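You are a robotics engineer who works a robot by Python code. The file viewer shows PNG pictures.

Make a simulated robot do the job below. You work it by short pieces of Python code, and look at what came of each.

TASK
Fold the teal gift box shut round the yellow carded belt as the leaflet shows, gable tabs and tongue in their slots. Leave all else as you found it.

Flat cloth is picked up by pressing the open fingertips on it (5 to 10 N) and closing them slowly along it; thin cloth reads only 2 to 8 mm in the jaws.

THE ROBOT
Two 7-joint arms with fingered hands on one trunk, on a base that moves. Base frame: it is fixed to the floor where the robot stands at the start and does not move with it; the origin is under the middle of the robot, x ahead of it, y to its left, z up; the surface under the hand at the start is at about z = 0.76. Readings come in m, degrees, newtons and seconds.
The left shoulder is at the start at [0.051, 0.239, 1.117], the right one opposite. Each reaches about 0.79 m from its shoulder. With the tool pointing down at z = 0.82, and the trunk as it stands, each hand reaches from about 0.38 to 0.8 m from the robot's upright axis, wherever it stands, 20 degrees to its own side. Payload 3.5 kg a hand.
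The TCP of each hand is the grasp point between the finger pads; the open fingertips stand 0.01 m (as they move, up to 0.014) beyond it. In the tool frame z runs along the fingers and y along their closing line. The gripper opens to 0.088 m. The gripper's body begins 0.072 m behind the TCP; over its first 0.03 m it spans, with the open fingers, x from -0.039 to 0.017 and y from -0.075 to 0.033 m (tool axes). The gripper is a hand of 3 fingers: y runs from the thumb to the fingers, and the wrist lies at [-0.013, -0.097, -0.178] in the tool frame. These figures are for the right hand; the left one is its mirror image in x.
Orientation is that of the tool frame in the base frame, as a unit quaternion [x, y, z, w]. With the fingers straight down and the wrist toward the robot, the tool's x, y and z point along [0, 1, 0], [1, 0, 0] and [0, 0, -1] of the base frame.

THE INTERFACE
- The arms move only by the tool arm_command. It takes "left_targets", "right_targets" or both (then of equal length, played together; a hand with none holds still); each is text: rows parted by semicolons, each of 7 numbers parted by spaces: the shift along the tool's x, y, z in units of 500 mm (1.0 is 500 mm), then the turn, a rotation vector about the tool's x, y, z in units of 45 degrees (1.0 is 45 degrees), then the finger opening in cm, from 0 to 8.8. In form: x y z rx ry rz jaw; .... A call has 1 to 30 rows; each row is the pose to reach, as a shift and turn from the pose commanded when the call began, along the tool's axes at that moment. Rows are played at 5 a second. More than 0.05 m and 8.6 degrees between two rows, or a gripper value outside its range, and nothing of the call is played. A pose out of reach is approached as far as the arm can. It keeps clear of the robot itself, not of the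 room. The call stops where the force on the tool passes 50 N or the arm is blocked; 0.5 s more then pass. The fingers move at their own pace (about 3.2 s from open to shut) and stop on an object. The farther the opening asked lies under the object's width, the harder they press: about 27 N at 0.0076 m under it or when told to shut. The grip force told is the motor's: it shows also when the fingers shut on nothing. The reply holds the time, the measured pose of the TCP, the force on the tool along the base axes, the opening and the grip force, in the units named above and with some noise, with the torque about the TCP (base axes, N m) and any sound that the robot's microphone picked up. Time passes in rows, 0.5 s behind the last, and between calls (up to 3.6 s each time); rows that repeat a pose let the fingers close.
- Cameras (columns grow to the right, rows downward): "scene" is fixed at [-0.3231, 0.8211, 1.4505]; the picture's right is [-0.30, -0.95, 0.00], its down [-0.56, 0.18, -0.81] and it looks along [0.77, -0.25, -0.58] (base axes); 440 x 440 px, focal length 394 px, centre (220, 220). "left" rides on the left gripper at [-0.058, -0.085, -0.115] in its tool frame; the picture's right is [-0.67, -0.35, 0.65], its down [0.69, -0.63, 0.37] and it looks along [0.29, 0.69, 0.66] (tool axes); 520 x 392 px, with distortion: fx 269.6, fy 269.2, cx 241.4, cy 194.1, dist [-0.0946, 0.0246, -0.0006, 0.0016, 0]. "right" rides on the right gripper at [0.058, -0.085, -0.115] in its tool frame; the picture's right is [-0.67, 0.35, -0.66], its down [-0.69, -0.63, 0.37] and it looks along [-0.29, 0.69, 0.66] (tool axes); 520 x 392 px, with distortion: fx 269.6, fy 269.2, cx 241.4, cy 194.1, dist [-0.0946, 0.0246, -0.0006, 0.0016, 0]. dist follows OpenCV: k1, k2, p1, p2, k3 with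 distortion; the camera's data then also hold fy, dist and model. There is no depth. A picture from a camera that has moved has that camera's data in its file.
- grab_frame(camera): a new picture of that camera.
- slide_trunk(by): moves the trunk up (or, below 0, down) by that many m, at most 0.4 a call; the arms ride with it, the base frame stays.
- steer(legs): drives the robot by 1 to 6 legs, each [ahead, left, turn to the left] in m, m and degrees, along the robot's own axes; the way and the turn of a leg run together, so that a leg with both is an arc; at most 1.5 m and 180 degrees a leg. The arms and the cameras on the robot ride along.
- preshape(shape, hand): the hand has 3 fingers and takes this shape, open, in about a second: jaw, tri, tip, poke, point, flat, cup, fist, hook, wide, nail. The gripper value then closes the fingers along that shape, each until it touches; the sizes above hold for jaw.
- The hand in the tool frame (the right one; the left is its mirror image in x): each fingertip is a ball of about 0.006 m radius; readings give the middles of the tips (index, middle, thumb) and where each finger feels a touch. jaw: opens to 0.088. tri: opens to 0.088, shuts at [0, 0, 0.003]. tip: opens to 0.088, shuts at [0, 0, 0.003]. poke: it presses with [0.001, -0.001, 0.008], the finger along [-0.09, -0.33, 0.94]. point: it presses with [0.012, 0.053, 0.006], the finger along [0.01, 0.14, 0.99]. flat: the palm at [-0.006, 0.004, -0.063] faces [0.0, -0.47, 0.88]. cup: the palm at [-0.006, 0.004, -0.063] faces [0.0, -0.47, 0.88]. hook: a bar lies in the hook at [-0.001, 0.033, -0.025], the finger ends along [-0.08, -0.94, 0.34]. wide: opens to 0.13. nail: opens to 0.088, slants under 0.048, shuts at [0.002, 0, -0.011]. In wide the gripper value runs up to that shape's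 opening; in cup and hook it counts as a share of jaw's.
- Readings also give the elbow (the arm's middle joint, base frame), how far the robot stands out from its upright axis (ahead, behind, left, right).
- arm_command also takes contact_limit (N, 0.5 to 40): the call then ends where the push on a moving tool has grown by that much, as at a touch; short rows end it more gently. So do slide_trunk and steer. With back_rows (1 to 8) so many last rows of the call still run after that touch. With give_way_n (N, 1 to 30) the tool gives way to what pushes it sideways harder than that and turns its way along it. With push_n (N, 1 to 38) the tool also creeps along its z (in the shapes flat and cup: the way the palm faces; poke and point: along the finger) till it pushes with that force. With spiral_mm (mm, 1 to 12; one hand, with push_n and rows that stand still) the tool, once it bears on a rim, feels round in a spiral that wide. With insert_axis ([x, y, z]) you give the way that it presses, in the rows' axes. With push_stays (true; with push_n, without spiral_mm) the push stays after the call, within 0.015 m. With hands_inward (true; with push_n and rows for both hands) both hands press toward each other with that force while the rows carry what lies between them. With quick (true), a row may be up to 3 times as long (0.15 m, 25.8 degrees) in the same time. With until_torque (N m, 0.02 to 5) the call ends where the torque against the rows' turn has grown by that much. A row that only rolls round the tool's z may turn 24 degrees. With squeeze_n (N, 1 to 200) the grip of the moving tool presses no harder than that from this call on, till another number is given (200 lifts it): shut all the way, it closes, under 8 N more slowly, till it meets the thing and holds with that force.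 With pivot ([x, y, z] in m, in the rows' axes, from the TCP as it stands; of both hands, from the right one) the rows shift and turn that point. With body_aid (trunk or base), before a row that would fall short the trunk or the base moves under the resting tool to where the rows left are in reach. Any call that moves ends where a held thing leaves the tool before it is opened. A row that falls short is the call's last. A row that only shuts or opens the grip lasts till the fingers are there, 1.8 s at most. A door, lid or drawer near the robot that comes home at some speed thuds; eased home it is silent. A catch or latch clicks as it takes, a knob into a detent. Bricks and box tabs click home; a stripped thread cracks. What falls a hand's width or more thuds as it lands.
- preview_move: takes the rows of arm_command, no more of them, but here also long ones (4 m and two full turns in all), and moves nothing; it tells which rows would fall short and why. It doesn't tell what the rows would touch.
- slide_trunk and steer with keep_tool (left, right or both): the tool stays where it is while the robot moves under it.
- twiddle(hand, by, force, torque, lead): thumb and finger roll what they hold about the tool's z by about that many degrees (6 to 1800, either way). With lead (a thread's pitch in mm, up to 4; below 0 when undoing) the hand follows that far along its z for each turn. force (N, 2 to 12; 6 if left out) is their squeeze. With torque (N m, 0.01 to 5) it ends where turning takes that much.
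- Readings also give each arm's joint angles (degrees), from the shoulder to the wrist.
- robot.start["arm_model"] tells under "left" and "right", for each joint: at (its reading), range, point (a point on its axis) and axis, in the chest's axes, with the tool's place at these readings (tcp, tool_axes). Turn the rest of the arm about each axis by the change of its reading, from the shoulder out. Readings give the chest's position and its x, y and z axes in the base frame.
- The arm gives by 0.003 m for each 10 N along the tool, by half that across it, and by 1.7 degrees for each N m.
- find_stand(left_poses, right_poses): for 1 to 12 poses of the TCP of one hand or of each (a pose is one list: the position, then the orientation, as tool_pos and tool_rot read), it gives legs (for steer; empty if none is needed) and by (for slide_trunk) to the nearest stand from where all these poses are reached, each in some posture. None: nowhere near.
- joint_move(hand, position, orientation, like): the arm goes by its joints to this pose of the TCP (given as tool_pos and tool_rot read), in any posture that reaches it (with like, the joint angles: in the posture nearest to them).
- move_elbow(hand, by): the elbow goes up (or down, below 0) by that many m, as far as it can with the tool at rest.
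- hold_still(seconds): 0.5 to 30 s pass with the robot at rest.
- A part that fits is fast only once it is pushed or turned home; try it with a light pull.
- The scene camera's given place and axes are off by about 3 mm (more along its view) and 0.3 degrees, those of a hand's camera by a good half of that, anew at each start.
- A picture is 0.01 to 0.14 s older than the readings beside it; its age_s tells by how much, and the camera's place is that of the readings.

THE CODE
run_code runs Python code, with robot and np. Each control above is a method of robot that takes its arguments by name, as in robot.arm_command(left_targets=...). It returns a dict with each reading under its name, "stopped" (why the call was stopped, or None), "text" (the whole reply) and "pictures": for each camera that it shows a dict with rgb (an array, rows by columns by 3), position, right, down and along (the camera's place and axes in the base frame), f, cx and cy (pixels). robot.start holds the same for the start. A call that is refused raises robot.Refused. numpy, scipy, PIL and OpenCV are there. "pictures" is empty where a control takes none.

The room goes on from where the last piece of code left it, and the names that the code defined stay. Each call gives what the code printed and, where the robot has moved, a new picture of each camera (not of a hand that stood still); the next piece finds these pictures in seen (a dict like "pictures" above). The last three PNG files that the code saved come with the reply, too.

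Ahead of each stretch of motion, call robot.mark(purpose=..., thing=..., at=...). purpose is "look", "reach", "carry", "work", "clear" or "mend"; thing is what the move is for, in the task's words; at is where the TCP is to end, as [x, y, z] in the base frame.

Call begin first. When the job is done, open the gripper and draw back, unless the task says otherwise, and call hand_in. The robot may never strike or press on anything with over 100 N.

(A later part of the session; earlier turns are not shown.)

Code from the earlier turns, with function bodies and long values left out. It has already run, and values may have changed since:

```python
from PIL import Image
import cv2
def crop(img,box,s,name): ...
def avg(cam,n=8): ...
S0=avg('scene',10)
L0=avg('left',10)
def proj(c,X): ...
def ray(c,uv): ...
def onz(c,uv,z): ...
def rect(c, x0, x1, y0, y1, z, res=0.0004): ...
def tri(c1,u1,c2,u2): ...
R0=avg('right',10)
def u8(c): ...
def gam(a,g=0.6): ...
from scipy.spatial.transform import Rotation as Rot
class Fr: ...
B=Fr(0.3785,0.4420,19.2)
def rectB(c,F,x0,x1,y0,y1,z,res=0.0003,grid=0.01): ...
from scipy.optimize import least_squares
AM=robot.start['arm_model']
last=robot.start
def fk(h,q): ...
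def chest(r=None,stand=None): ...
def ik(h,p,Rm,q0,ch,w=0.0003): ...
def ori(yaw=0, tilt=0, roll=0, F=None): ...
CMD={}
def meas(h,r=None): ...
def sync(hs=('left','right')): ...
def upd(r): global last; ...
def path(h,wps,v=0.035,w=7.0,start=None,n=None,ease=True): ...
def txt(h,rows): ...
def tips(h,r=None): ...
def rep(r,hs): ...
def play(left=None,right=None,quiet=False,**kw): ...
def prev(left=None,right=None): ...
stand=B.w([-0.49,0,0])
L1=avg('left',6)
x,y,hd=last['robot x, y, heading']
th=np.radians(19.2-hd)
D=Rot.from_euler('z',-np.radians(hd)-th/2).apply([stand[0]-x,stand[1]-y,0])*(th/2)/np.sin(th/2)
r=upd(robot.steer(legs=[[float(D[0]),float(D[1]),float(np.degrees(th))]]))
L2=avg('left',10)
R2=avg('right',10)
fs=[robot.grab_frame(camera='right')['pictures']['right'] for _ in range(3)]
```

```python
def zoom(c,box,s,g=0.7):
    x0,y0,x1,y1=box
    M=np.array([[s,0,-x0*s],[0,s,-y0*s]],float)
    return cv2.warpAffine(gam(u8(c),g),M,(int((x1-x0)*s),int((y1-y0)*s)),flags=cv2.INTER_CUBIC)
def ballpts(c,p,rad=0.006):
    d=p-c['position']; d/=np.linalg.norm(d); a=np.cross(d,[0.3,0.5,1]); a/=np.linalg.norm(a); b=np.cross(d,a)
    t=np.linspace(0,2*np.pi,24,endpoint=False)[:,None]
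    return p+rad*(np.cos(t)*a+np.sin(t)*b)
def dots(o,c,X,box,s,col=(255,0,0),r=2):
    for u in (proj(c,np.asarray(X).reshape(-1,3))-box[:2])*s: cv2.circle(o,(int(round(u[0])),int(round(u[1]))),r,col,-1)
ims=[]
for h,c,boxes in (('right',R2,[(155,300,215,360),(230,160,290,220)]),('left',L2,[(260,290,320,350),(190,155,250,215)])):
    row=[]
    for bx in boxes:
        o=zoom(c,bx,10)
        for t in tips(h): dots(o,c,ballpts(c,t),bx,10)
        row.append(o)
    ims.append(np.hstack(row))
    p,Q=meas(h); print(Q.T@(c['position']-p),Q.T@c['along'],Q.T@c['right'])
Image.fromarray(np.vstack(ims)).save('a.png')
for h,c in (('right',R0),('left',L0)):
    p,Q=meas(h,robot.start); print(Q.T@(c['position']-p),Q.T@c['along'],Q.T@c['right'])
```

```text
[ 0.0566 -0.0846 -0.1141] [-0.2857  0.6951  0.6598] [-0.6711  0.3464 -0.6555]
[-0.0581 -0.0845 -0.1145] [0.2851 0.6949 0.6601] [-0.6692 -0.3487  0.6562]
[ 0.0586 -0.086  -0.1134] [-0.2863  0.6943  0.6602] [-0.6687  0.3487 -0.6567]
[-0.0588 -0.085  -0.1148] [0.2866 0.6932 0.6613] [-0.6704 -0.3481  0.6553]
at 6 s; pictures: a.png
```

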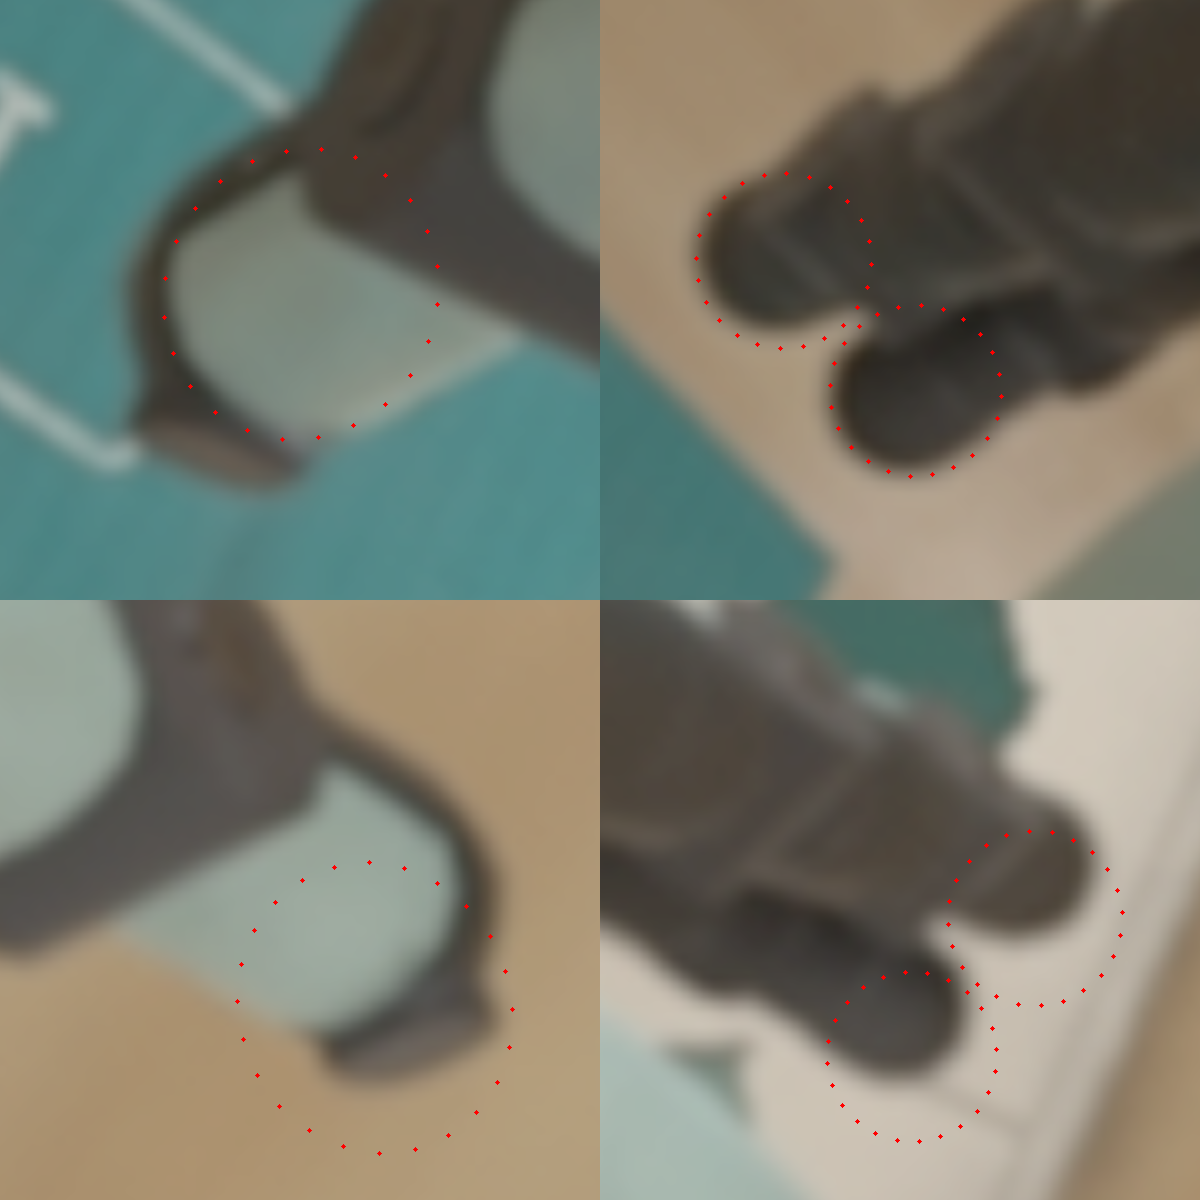

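```python
from scipy.ndimage import map_coordinates, gaussian_filter
def outline(d):
    a,b,gh,gb,ww,le,fe,fw,te,tw=d
    # segments (u,v) of the left half, ordered so that outside is known by test
    S=[((le,-ww),(le,ww)),((le,ww),(a,ww)),((gb,b),(gb*0.66,b+gh*0.34)),((gb*0.31,b+gh*0.69),(0,b+gh)),((0,b+gh),(-gb,b)),((-a,b),(-fe,fw)),((-fe,fw),(-fe,tw+3)),((-te,tw),(-te,-tw))]
    S=np.array(S,float); M=S[1:-1,::-1]*[1,-1]
    return np.concatenate([S,M])/1000
d0=np.array([45,65.5,75.5,43,75,222,74.5,49.5,83,11.])
def teal(c):
    a=c['rgb'].astype(float); return (a[...,0]-a[...,2]*0.5-a[...,1]*0.5)
def edgepts(c,F,d,z,rad=6):
    T=teal(c); out=[]
    for k,(p,q) in enumerate(outline(d)):
        L=np.linalg.norm(q-p)
        for t in np.arange(0.005,L-0.004,0.003)/L:
            X=F.w(np.r_[p+(q-p)*t,z]); 
            dd=X-c['position']
            if dd@c['along']/np.linalg.norm(dd)<0.55: continue
            u=proj(c,X); e=proj(c,F.w(np.r_[p+(q-p)*(t+0.01),z]))-u; e/=np.linalg.norm(e); n=np.array([-e[1],e[0]])
            if not(8<u[0]<T.shape[1]-8 and 8<u[1]<T.shape[0]-8): continue
            s=np.arange(-rad,rad+.01,0.25); U=u+s[:,None]*n; v=map_coordinates(T,[U[:,1],U[:,0]],order=1)
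            if v[0]>v[-1]: v=v[::-1]; U=U[::-1]
            if not(v[0]<-25 and v[-1]>22): continue
            m=(v[:3].mean()+v[-3:].mean())/2; i=np.argmax(v>m)
            if i<4 or i>len(s)-4: continue
            out.append((k,*(U[i-1]+(U[i]-U[i-1])*(m-v[i-1])/(v[i]-v[i-1]))))
    return np.array(out)
def adj(c,x):
    A=np.stack([c['right'],c['down'],c['along']],1); A2=A@Rot.from_rotvec(np.radians(x[3:])).as_matrix()
    return {**c,'position':c['position']+A@x[:3]/1000,'right':A2[:,0],'down':A2[:,1],'along':A2[:,2]}
def toolcam(h):
    s=1 if h=='right' else -1
    al=np.array([-0.2859*s,0.6944,0.6604]); rt=np.array([-0.6699,0.348*s,-0.6559*s]); al/=np.linalg.norm(al); rt-=al*(rt@al); rt/=np.linalg.norm(rt)
    return {**L0,'position':np.array([0.058*s,-0.085,-0.1146]),'right':rt,'down':np.cross(al,rt),'along':al}
views=[('scene',S0),('left',L0),('left',L1),('left',L2),('right',R2)]
B1=Fr(*B.w([-0.0035,0.004,0])[:2],19.1)
E=[edgepts(c,B1 if h=='right' else B,d0,0.002,4 if h=='scene' else 7) for h,c in views]; print([len(e) for e in E])
TO={'right':np.array([[247.8,185.4],[261.2,199.3],[181.8,329.5]]),'left':np.array([[231.9,181.3],[219.1,195.5],[296.5,320.3]])}
def eres(c,e,F,d,z):
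    S=outline(d)[e[:,0].astype(int)]; X=F.l(onz(c,e[:,1:],0.76+z))[:,:2]; t=S[:,1]-S[:,0]; t/=np.linalg.norm(t,axis=1,keepdims=True)
    return ((X-S[:,0])[:,0]*t[:,1]-(X-S[:,0])[:,1]*t[:,0])*1000
def res(x):
    F=Fr(x[0]/1000,x[1]/1000,x[2]); z=x[3]/1000; d=x[4:14]; M={'scene':x[14:20],'left':x[20:26],'right':x[26:32]}; o=[]
    for i,(h,c) in enumerate(views):
        n=x[32+6*i:38+6*i]; o+= [eres(adj(c,M[h]+n),E[i],F,d,z)/(1.2 if h=='scene' else 0.6), n/[.6,.6,.6,.08,.08,.08]]
    o+=[M['scene']/[3,3,6,.3,.3,.3],M['left']/[2,2,3,.2,.2,.2],M['right']/[2,2,3,.2,.2,.2],(d-d0)/2,[(x[3]-1.5)/2]]
    for h in TO: o.append(((proj(adj(toolcam(h),M[h]),np.array(last[h+'_fingertips']))-TO[h])/np.array([[.4],[.4],[1.2]])).ravel())
    return np.concatenate(o)
x0=np.r_[B1.o[:2]*1000,19.1,2,d0,np.zeros(18+6*len(views))]
s=least_squares(res,x0,loss='soft_l1',f_scale=1.5); x=s.x
print(x[:4],x[4:14]); print(x[14:].reshape(-1,6).round(2)); print(s.fun[-12:], np.std(s.fun))
MNT={'scene':x[14:20]+x[32:38],'left':x[20:26],'right':x[26:32]}; DIM=x[4:14]
B=Fr(x[0]/1000,x[1]/1000,x[2])
def cam(h,n=6): return adj(avg(h,n),MNT[h])
V=[adj(c,x[32+6*i:38+6*i]+(x[14:20] if h=='scene' else MNT[h])) for i,(h,c) in enumerate(views)]
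Image.fromarray(np.hstack([rectB(c,B,0.04,0.14,0.09,0.19,0.014,0.0002) for c in (V[0],V[3],V[4])])).save('c.png')
Image.fromarray(gam(rectB(V[4],B,-0.10,0.24,-0.16,0.16,x[3]/1000,0.00025))).save('b.png')
```

```text
[264, 196, 84, 125, 225]
[376.2017 443.3522  18.6666   0.3465] [ 45.9008  66.2636  74.6783  43.0563  75.4177 222.1345  75.0524  49.4982  83.5177  11.    ]
[[ 1.1   0.    0.51 -0.15 -0.08  0.1 ]
 [ 0.64  3.52 -1.09  0.09  0.14  0.1 ]
 [ 0.41  0.75  2.14 -0.06  0.23 -0.06]
 [ 0.04  0.    0.01 -0.01 -0.01  0.01]
 [ 0.15 -0.28 -0.03  0.07 -0.    0.01]
 [-0.59  0.2  -0.02 -0.02 -0.05  0.04]
 [ 0.01 -0.25 -0.12 -0.01  0.02 -0.05]
 [-0.56  0.15 -0.03 -0.02  0.02  0.01]]
[ 0.1155  0.7783 -0.3395 -1.2951  1.7898  0.3985 -0.1539  0.4618  1.4143 -0.2906 -1.4779  0.4763] 0.5725989436643
at 6 s; pictures: c.png, b.png
```

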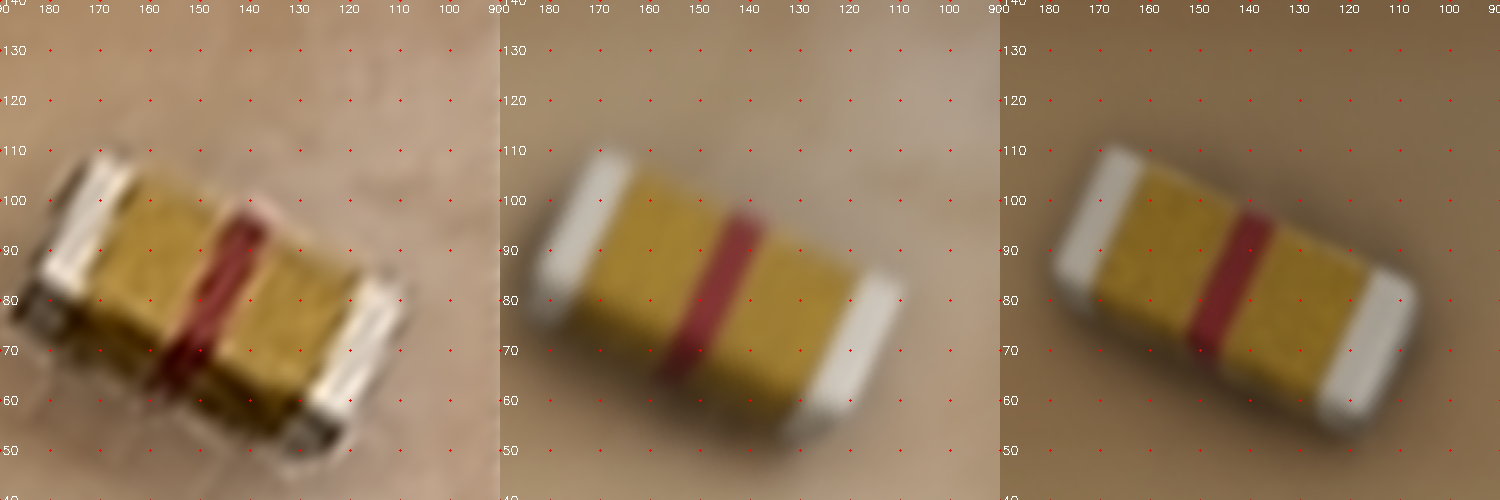

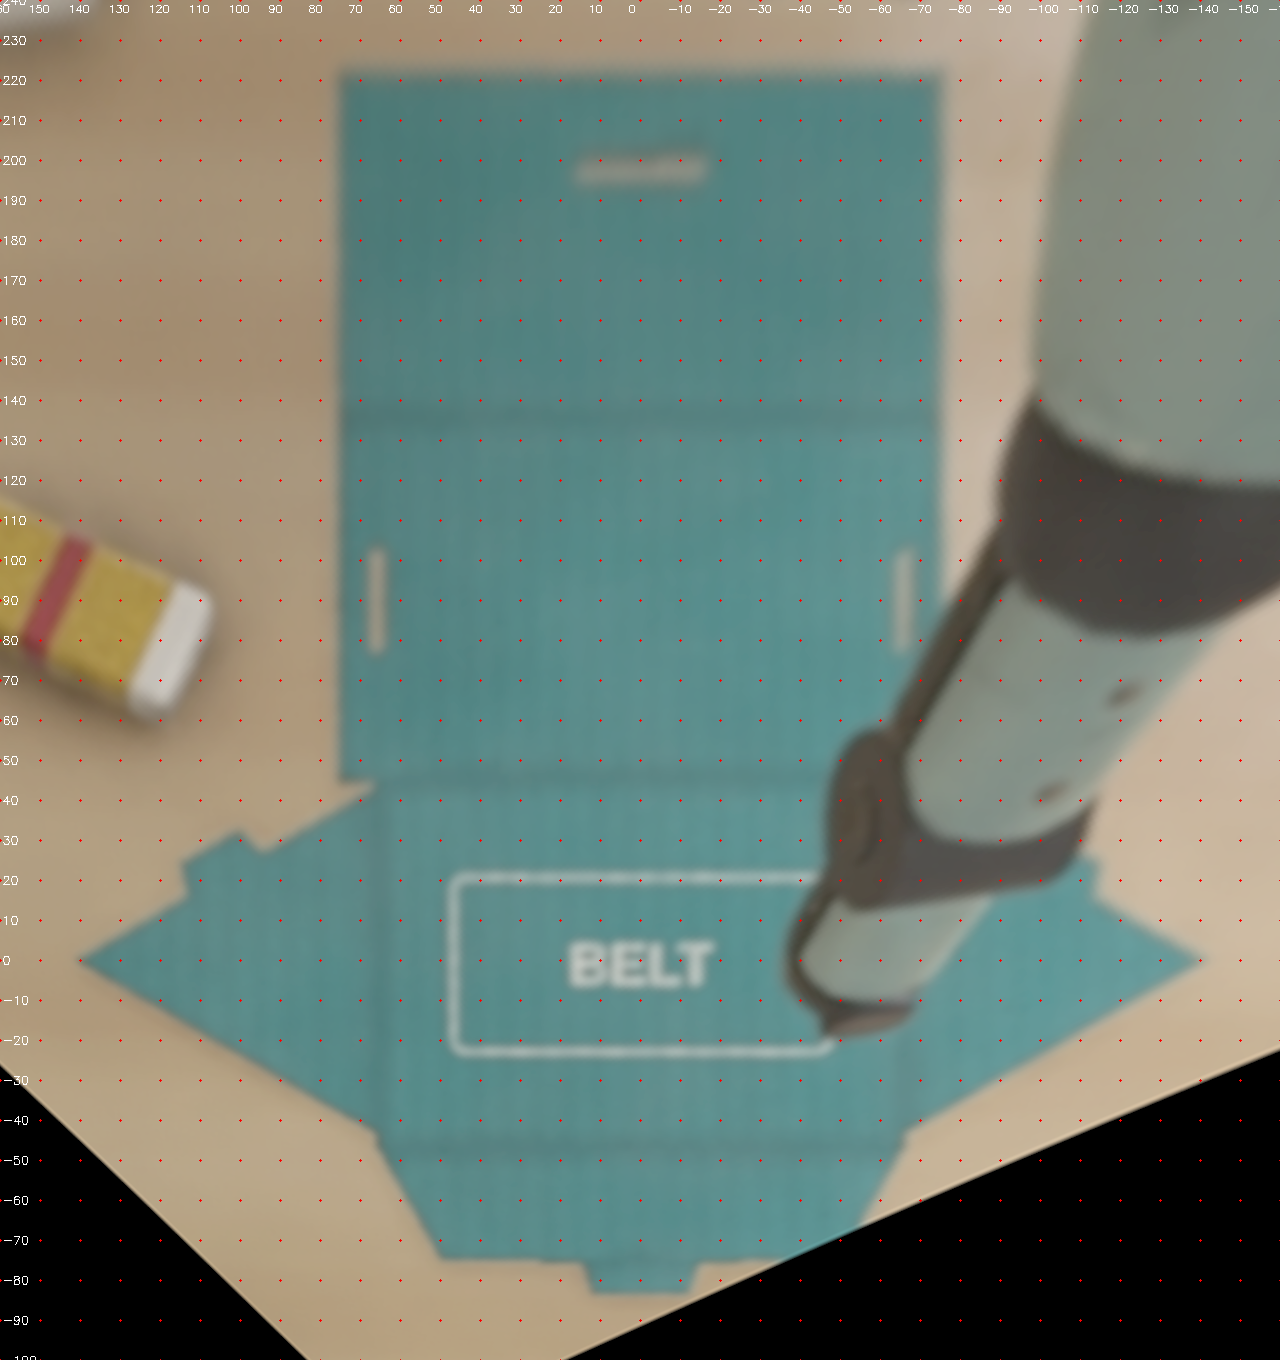

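```python
for h,uv in (('right',[[168.2,342.5],[183.5,349.2]]),('left',[[309.6,333.0],[294.0,339.2]])):
    c=adj(toolcam(h),MNT[h]); d=ray(c,uv); t=np.array(last[h+'_fingertips'][2])
    for zz in (0.004,0.006,0.008,0.010):
        print(h,zz,((onz(c,uv,zz)-t)*1000).round(1).tolist())
TH={'right':np.array([-0.0007,-0.0504,0.0008]),'left':np.array([0.0001,-0.0505,0.0006])}
def mm(p): return B.w(np.array(p,float)/1000)
def tp(h,p,o,j=8.8,tip=None):
    Q=ori(*o); return (mm(p)-Q@(TH[h] if tip is None else tip),Q,j)
def cp_(p,o,j): return (mm(p),ori(*o),j)
rows=path('right',[tp('right',(-50,-150,110),(30,30,0)),tp('right',(-30,-135,20),(30,45,0))])
prev(right=rows)
rng=np.random.default_rng(0)
def postures(h,P,n=40):
    rg=np.array(AM[h]['range']); o=[]
    for i in range(n):
        q,e,pts=ik(h,P[0],P[1],rng.uniform(rg[:,0],rg[:,1]),chest())
        if e<0.01: o.append(np.r_[B.l(pts[3])*1000,q])
    o=np.array(o); return o[np.argsort(o[:,2])].round(0) if len(o) else o
print(postures('right',rows[-1]))
rowsL=path('left',[cp_((86,143,90),(-24.5,0,0),5.5),cp_((86,143,12),(-24.5,0,0),5.5)])
prev(left=rowsL)
```

```text
right 0.004 [[2.4, -7.1, 3.2], [-5.7, -5.8, 3.2]]
right 0.006 [[1.5, -6.6, 5.2], [-6.8, -5.4, 5.2]]
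right 0.008 [[0.5, -6.2, 7.2], [-7.8, -4.9, 7.2]]
right 0.01 [[-0.4, -5.7, 9.2], [-8.9, -4.4, 9.2]]
left 0.004 [[-2.0, -6.9, 3.4], [6.3, -5.2, 3.4]]
left 0.006 [[-1.1, -6.4, 5.4], [7.3, -4.7, 5.4]]
left 0.008 [[-0.2, -5.8, 7.4], [8.4, -4.1, 7.4]]
left 0.01 [[0.7, -5.3, 9.4], [9.4, -3.6, 9.4]]
right hand would fall short: row 4, 5, 6, 7, 8, 9, 10, 11 (row 4: joint 5 at its end (1 is at the shoulder); short by 0.015 m and 3.0 degrees; another posture of the arm reaches the last pose; with body_aid the robot looks for a place from which the rows are in reach)
right fingertips at the last pose, as now bent (base frame): [[0.433, 0.361, 0.85], [0.445, 0.353, 0.85], [0.391, 0.305, 0.781]]
[[-439. -270.   50.    2.    4.   -7.  117.   52.  -39.  -27.]
 [-442. -222.   51.    2.   -6.   -1.  117.   58.  -47.  -37.]
 [-431. -304.   53.    3.   11.  -11.  117. -152.   33.  146.]
 [-435. -149.   67.    3.  -21.   11.  117. -149.   61.   99.]
 [-435. -149.   67.    3.  -21.   11.  117.   64.  -61.  -48.]
 [-435. -149.   67.    3.  -21.   11.  117. -149.   61.   99.]
 [-435. -149.   67.    3.  -21.   11.  117.   64.  -61.  -48.]
 [-435. -149.   67.    3.  -21.   11.  117.   64.  -61.  -48.]
 [-397. -387.   82.    9.   29.  -24.  118.   12.  -24.   26.]
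 [-389. -399.   89.   10.   32.  -27.  118.    5.  -24.   35.]
 [-356. -436.  120.   17.   42.  -37.  118.  -18.  -27.   69.]
 [-344. -446.  132.   19.   46.  -41.  118.  -23.  -30.   79.]
 [-336. -452.  140.   21.   48.  -44.  118.  -26.  -31.   84.]
 [-263. -474.  214.   42.   59.  -71.  119.  -35.  -49.  119.]
 [-259. -474.  219.   43.   60.  -73.  119.  -35.  -50.  121.]
 [-257. -474.  221.   44.   60.  -73.  119.  118.   51.  -85.]
 [-253. -474.  225.   46.   60.  -75.  119.  -35.  -52.  123.]
 [-238. -471.  240.   51.   61.  -82.  119.  116.   56.  -82.]
 [-196. -453.  284.   67.   61. -102.  119.  112.   68.  -75.]
 [-189. -449.  292.   70.   60. -105.  119.  -30.  -71.  145.]
 [-185. -446.  296.   72.   60. -107.  119.  -29.  -72.  147.]]
left hand would fall short: row 5, 6, 7, 8, 9, 10, 11, 12 (row 5: joint 1, 2 at its end (1 is at the shoulder); short by 0.014 m and 0.0 degrees; another posture of the arm reaches the last pose; with body_aid the robot looks for a place from which the rows are in reach)
left fingertips at the last pose, as now bent (base frame): [[0.461, 0.597, 0.77], [0.463, 0.611, 0.769], [0.363, 0.612, 0.771]]
at 6 s; pictures: scene
```

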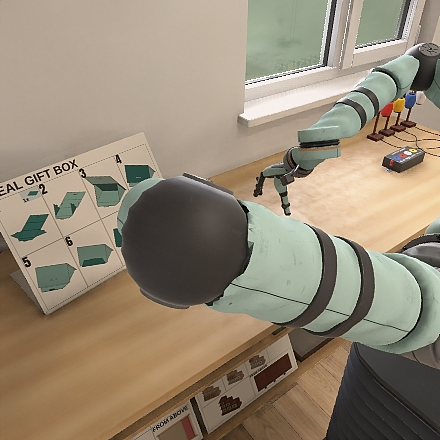

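```python
def jm(h,P,like):
    r=upd(robot.joint_move(hand=h,position=P[0].tolist(),orientation=Rot.from_matrix(P[1]).as_quat().tolist(),like=list(map(float,like))))
    CMD[h]=(P[0],P[1])
    if r['stopped']: sync([h])
    rep(r,[h]); print(r[h+'_joint angles'],(B.l(r[h+'_elbow'])*1000).round(0))
PR=tp('right',(-30,-150,100),(30,35,0))
robot.mark(purpose='reach',thing='right gable of the teal gift box',at=PR[0].tolist())
jm('right',PR,[20,35,-25,118,15,-55,40])
PL=cp_((80,146,100),(-24.5,0,0),8.8)
robot.mark(purpose='reach',thing='yellow carded belt',at=PL[0].tolist())
jm('left',PL,[48,30,-18,90,50,-95,30])
```

```text
t 9.1 stopped: None
  right tcp [   4.9 -129.   129.6] F [-0.3  0.5  0.1] w 0.0881 g 0.0 tips [[38.5, -104.2, 155.4], [45.9, -115.8, 155.7], [-30.1, -150.2, 100.1]]
[27.1, 51.8, -32.6, 130.2, 23.7, -50.9, 58.3] [-305. -463.  170.]
t 12.8 stopped: None
  left tcp [ 80.1 145.5  98.9] F [0.4 0.7 0.4] w 0.0881 g 0.1 tips [[122.6, 120.5, 96.7], [129.2, 133.0, 95.4], [34.2, 166.5, 98.3]]
[43.3, 22.1, -10.4, 101.0, 64.0, -107.8, 39.3] [-227.  305.  134.]
at 13 s; pictures: scene, right, left
```

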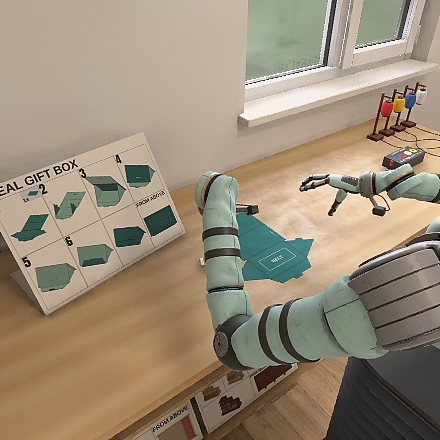

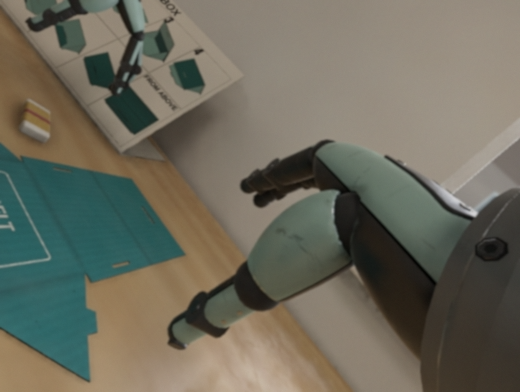

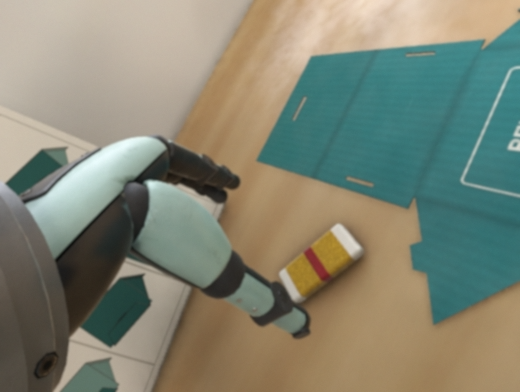

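```python
L3=cam('left'); R3=cam('right'); S3=cam('scene')
Image.fromarray(np.hstack([rectB(c,B,0.04,0.14,0.09,0.19,0.011,0.0002) for c in (V[0],L3,R3)])).save('a.png')
Image.fromarray(np.hstack([gam(rectB(L3,B,-0.06,0.14,0.0,0.16,0.001,0.00022)),gam(rectB(R3,B,-0.06,0.14,-0.16,0.0,0.001,0.00022))])).save('b.png')
Image.fromarray(np.hstack([zoom(R3,(0,260,130,390),6),zoom(R3,(20,0,150,130),6)])).save('c.png')
```

```text
at 13 s; pictures: a.png, b.png, c.png
```

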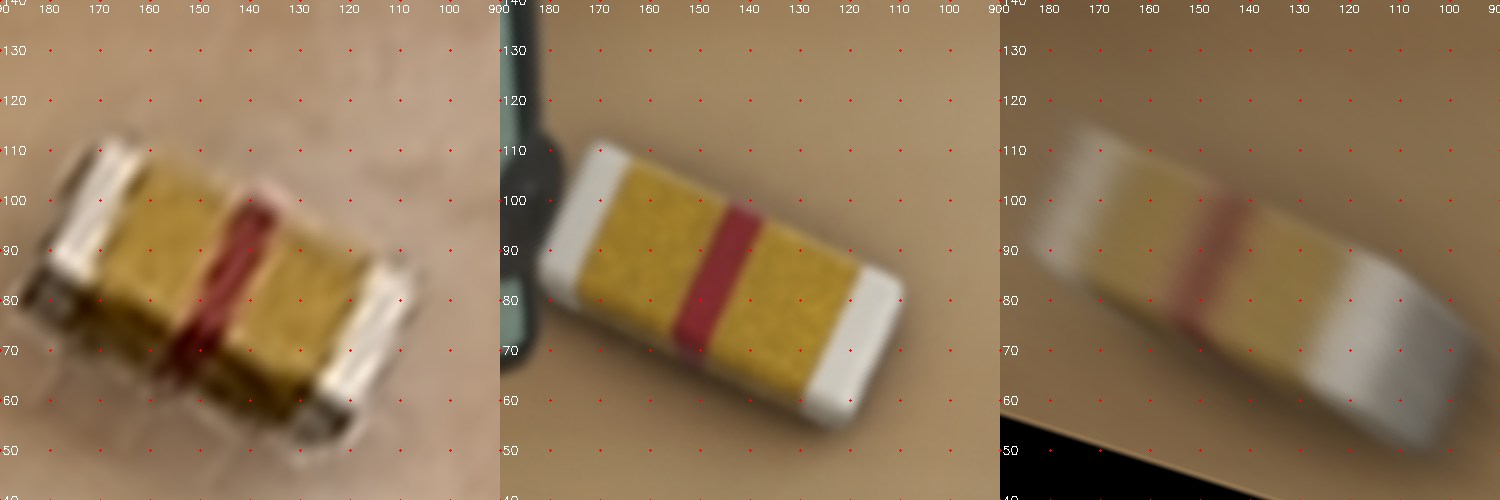

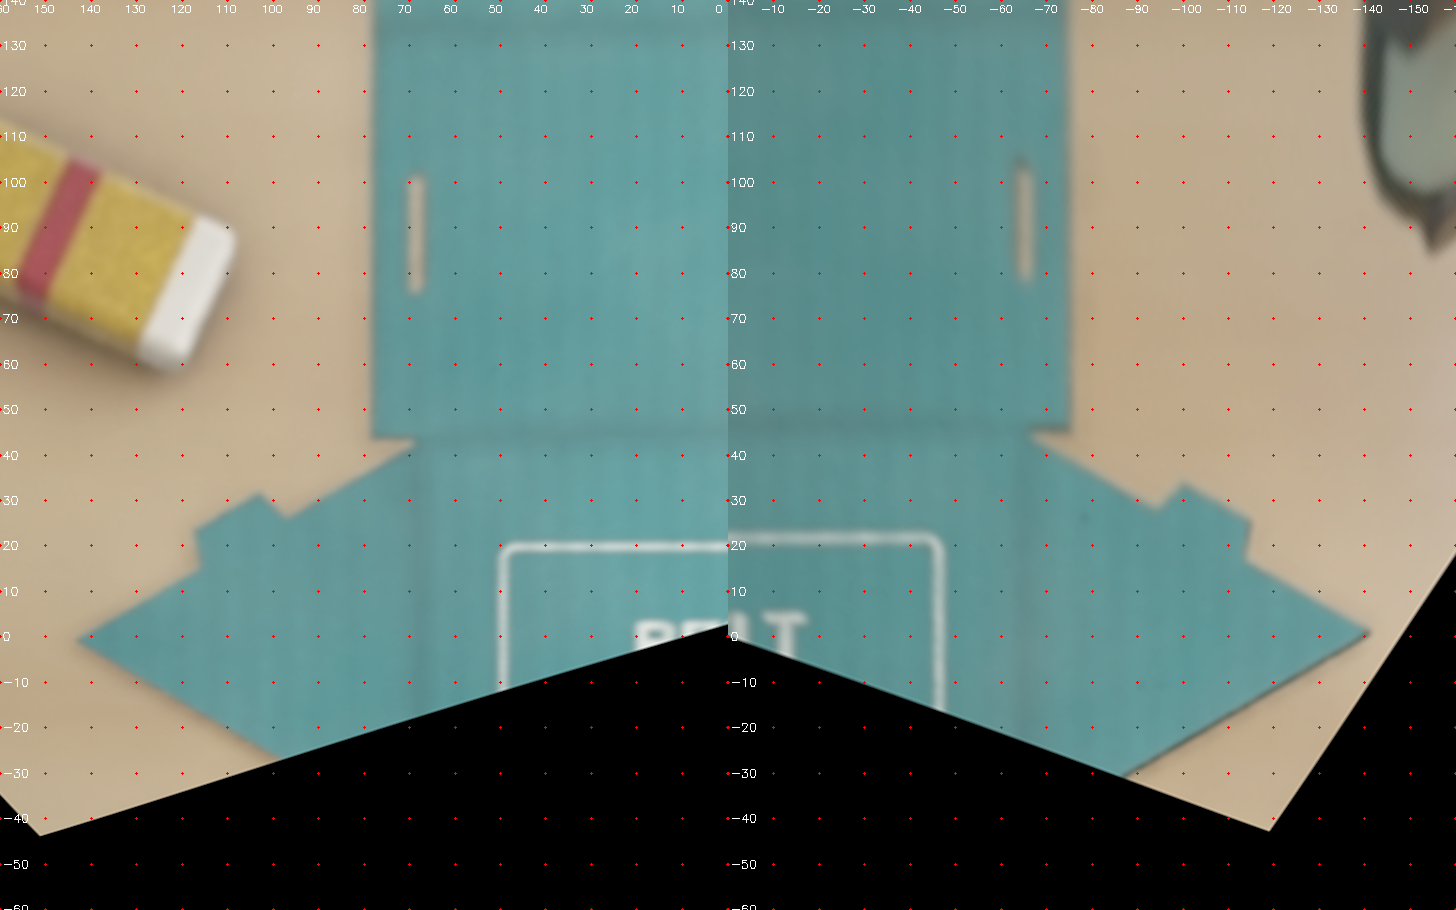

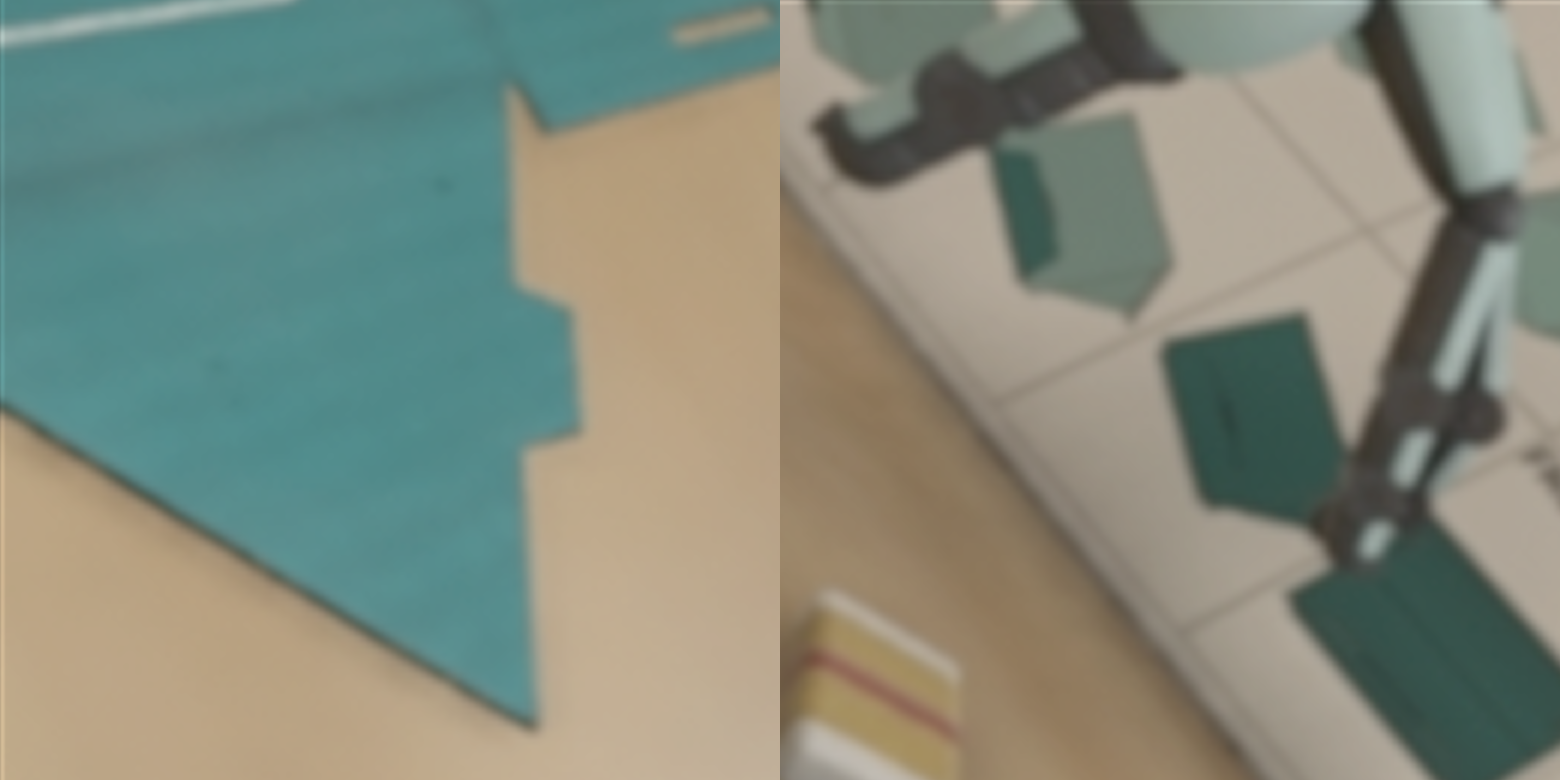

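```python
G=cp_((85,145,19),(-24.5,0,0),4.6)
robot.mark(purpose='reach',thing='yellow carded belt',at=mm((85,145,14)).tolist())
r=play(left=path('left',[cp_((84,145,50),(-24.5,0,0),4.8),G],n=9))
print(r['left_fingertips'],r['left_joint angles'],B.l(r['left_elbow']))
```

```text
t 15.1 stopped: None
  left tcp [ 85.2 144.8  18.8] F [ 0.1 -0.6  0.1] w 0.0442 g 0.1 tips [[108.4, 128.4, 14.6], [114.5, 141.3, 15.7], [60.5, 156.6, 17.2]]
   > left joints allow a turn about the tool's z of: [100.0, -100.0]
[[-0.0053, 0.0279, 0.0041], [0.009, 0.0281, 0.0031], [0.0005, -0.0274, 0.0016]] [37.8, 20.7, -13.9, 93.0, 53.6, -90.1, 28.4] [-0.2551  0.305   0.115 ]
at 15 s; pictures: scene, left
```

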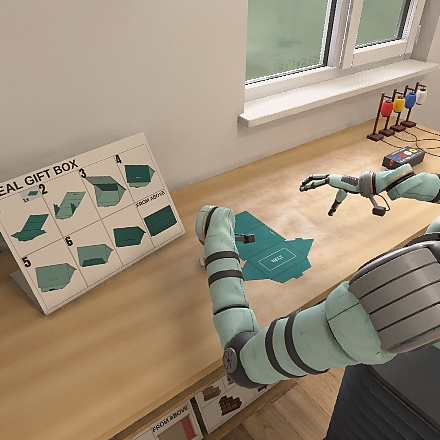

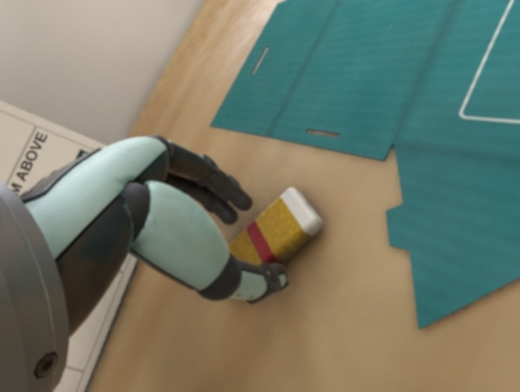

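```python
L4=cam('left'); R4=cam('right')
Image.fromarray(gam(rectB(L4,B,-0.02,0.14,0.0,0.19,0.001,0.0002))).save('b.png')
Image.fromarray(zoom(R4,(0,50,110,160),8)).save('c.png')
G=cp_((85,145,10.5),(-24.5,0,0),4.6)
r=play(left=path('left',[G],n=3),contact_limit=3)
p,Q=CMD['left']
r=play(left=[(p,Q,1.8)]*3,squeeze_n=8)
print(r['left_fingertips'])
```

```text
t 16.0 stopped: None
  left tcp [ 83.5 145.9  11.4] F [ 1.  -0.7 -0.9] w 0.0455 g 0.1 tips [[107.7, 129.7, 8.0], [113.8, 143.0, 8.6], [56.8, 158.1, 9.3]]
   > left joints allow a turn about the tool's z of: [100.0, -90.0]
t 17.4 stopped: None
  left tcp [ 83.4 145.7  11.6] F [-0.5 -0.  -0.1] w 0.0294 g 8.8 tips [[98.1, 133.4, 8.7], [105.9, 146.3, 8.9], [65.9, 154.0, 9.2]]
   > left_mean force: [0.19, -0.05, 0.03]
   > left_touch: [[-0.0052, 0.0162, 0.0036], [0.0093, 0.0166, 0.0034], [0.0006, -0.0145, 0.0018]]
   > right_mean force: [0.17, -0.13, 0.21]
   > left joints allow a turn about the tool's z of: [100.0, -90.0]
[[-0.0052, 0.0185, 0.0029], [0.0098, 0.0202, 0.0028], [0.0003, -0.0194, 0.0024]]
at 17 s; pictures: scene, left, b.png, c.png
```

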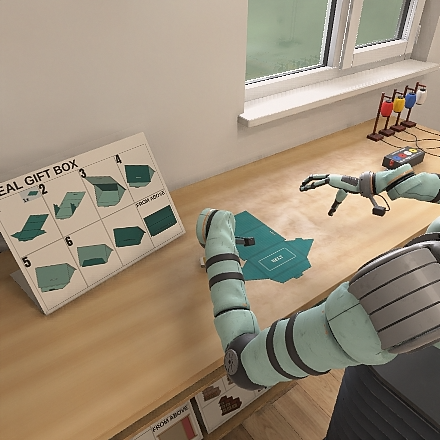

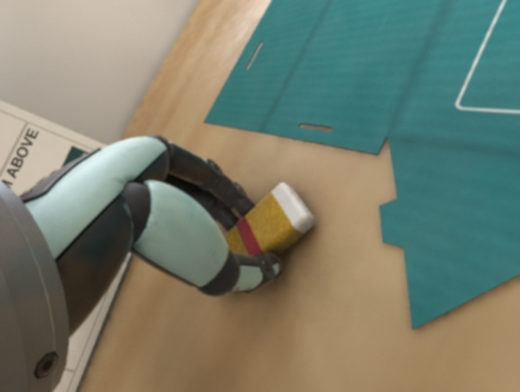

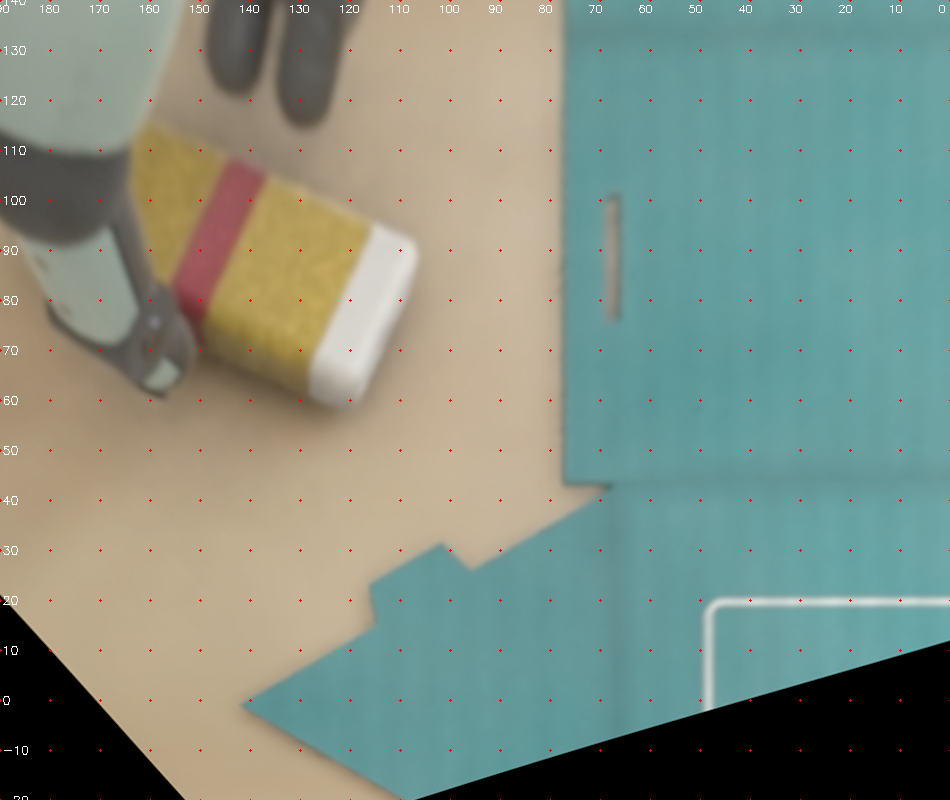

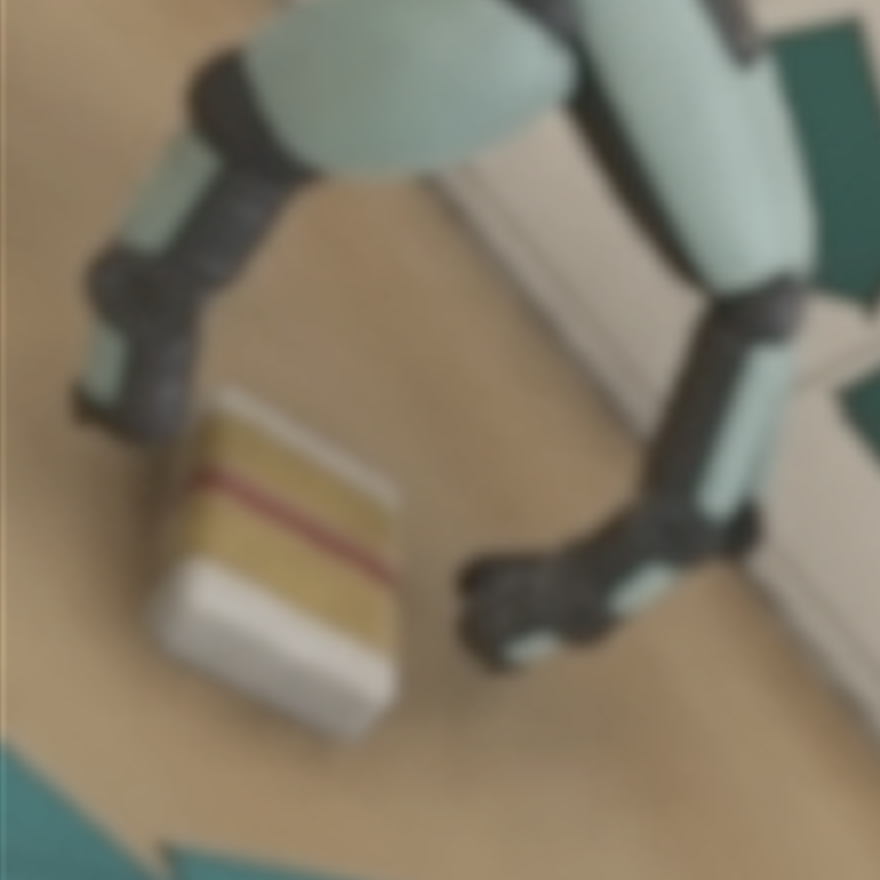

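```python
robot.mark(purpose='carry',thing='yellow carded belt',at=mm((0,3,12.5)).tolist())
r=play(left=path('left',[cp_((82,140,38),(-24.5,0,0),1.8),cp_((42,72,50),(-12,0,0),1.8),cp_((3,8,36),(0,0,0),1.8),cp_((0,3,18),(0,0,0),1.8)],v=0.02))
print(r['left_joint angles'],B.l(r['left_elbow']))
if not r['stopped'] and r['left_gripper_width']>0.025:
    r=play(left=path('left',[cp_((0,3,9),(0,0,0),1.8)],n=5,ease=False),contact_limit=3)
```

```text
t 20.5 stopped: None
  left tcp [ 0.7  2.4 17.8] F [-0.2 -0.6  0.4] w 0.0285 g 7.7 tips [[19.5, -1.8, 14.8], [20.4, 11.1, 15.2], [-19.3, 2.8, 15.6]]
   > left_touch: [[-0.0042, 0.0143, 0.0034], [0.0085, 0.0151, 0.0021], [0.0002, -0.015, 0.0015]]
   > left joints allow a turn about the tool's z of: [220.0, -40.0]
[42.7, 13.3, -43.6, 102.6, 39.2, -113.3, 92.3] [-0.2399  0.2531  0.1125]
t 22.1 stopped: stopped in row 5 (left hand): the force on the tool changed by as much as was asked; the commanded pose now lies on the row's line, as far along as the tool got
  left tcp [-0.5  1.9 11.8] F [0.4 0.3 0.9] w 0.0285 g 7.5 tips [[18.3, -2.1, 8.7], [19.2, 10.4, 9.6], [-20.5, 2.1, 9.7]]
   > left_touch: [[-0.0051, 0.0152, 0.0027], [0.0082, 0.0153, 0.0017], [0.0, -0.0151, 0.0018]]
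   > left joints allow a turn about the tool's z of: [220.0, -40.0]
   > stopped in row 5 (left hand): the force on the tool changed by as much as was asked; the commanded pose now lies on the row's line, as far along as the tool got
at 22 s; pictures: scene, left
```

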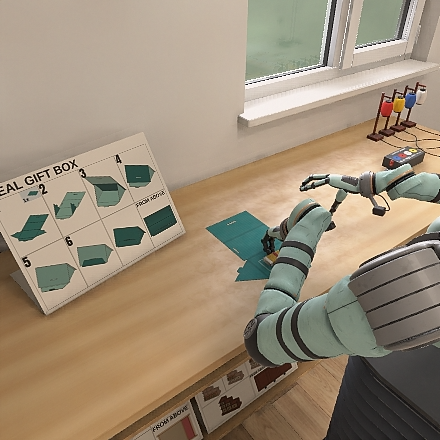

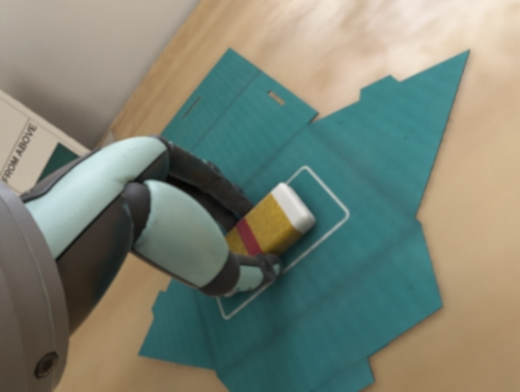

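```python
L5=cam('left'); R5=cam('right')
def rectP(c,o,ex,ey,x0,x1,y0,y1,res=0.0002,grid=0.01,g=0.7):
    xs=np.arange(x0,x1,res); ys=np.arange(y1,y0,-res)
    X=o+xs[None,:,None]*ex+ys[:,None,None]*ey
    uv=proj(c,X).astype(np.float32); im=cv2.remap(gam(u8(c),g),uv[...,0],uv[...,1],cv2.INTER_CUBIC)
    for gy in np.arange(np.ceil(y0/grid),np.floor(y1/grid)+1):
        r_=int(round((y1-gy*grid)/res)); cv2.putText(im,str(int(round(gy*grid*1000))),(2,r_+4),0,0.4,(255,255,255),1)
        for gx in np.arange(np.ceil(x0/grid),np.floor(x1/grid)+1): cv2.circle(im,(int(round((gx*grid-x0)/res)),r_),1,(255,0,0),-1)
    for gx in np.arange(np.ceil(x0/grid),np.floor(x1/grid)+1): cv2.putText(im,str(int(round(gx*grid*1000))),(int(round((gx*grid-x0)/res))-10,12),0,0.4,(255,255,255),1)
    return im
def side(c,P,x=0):
    p,Q=P[:2]; return rectP(c,p+Q[:,0]*x,Q[:,1],-Q[:,2],-0.075,0.075,-0.02,0.10)
Image.fromarray(np.hstack([side(R3,PL),side(R4,cp_((85,145,19),(-24.5,0,0),4.6))])).save('a.png')
Image.fromarray(np.hstack([side(R5,meas('left')),side(S3,PR)])).save('b.png')
Image.fromarray(gam(rectB(L5,B,-0.09,0.10,-0.16,0.16,0.001,0.00022))).save('c.png')
```

```text
at 22 s; pictures: a.png, b.png, c.png
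```

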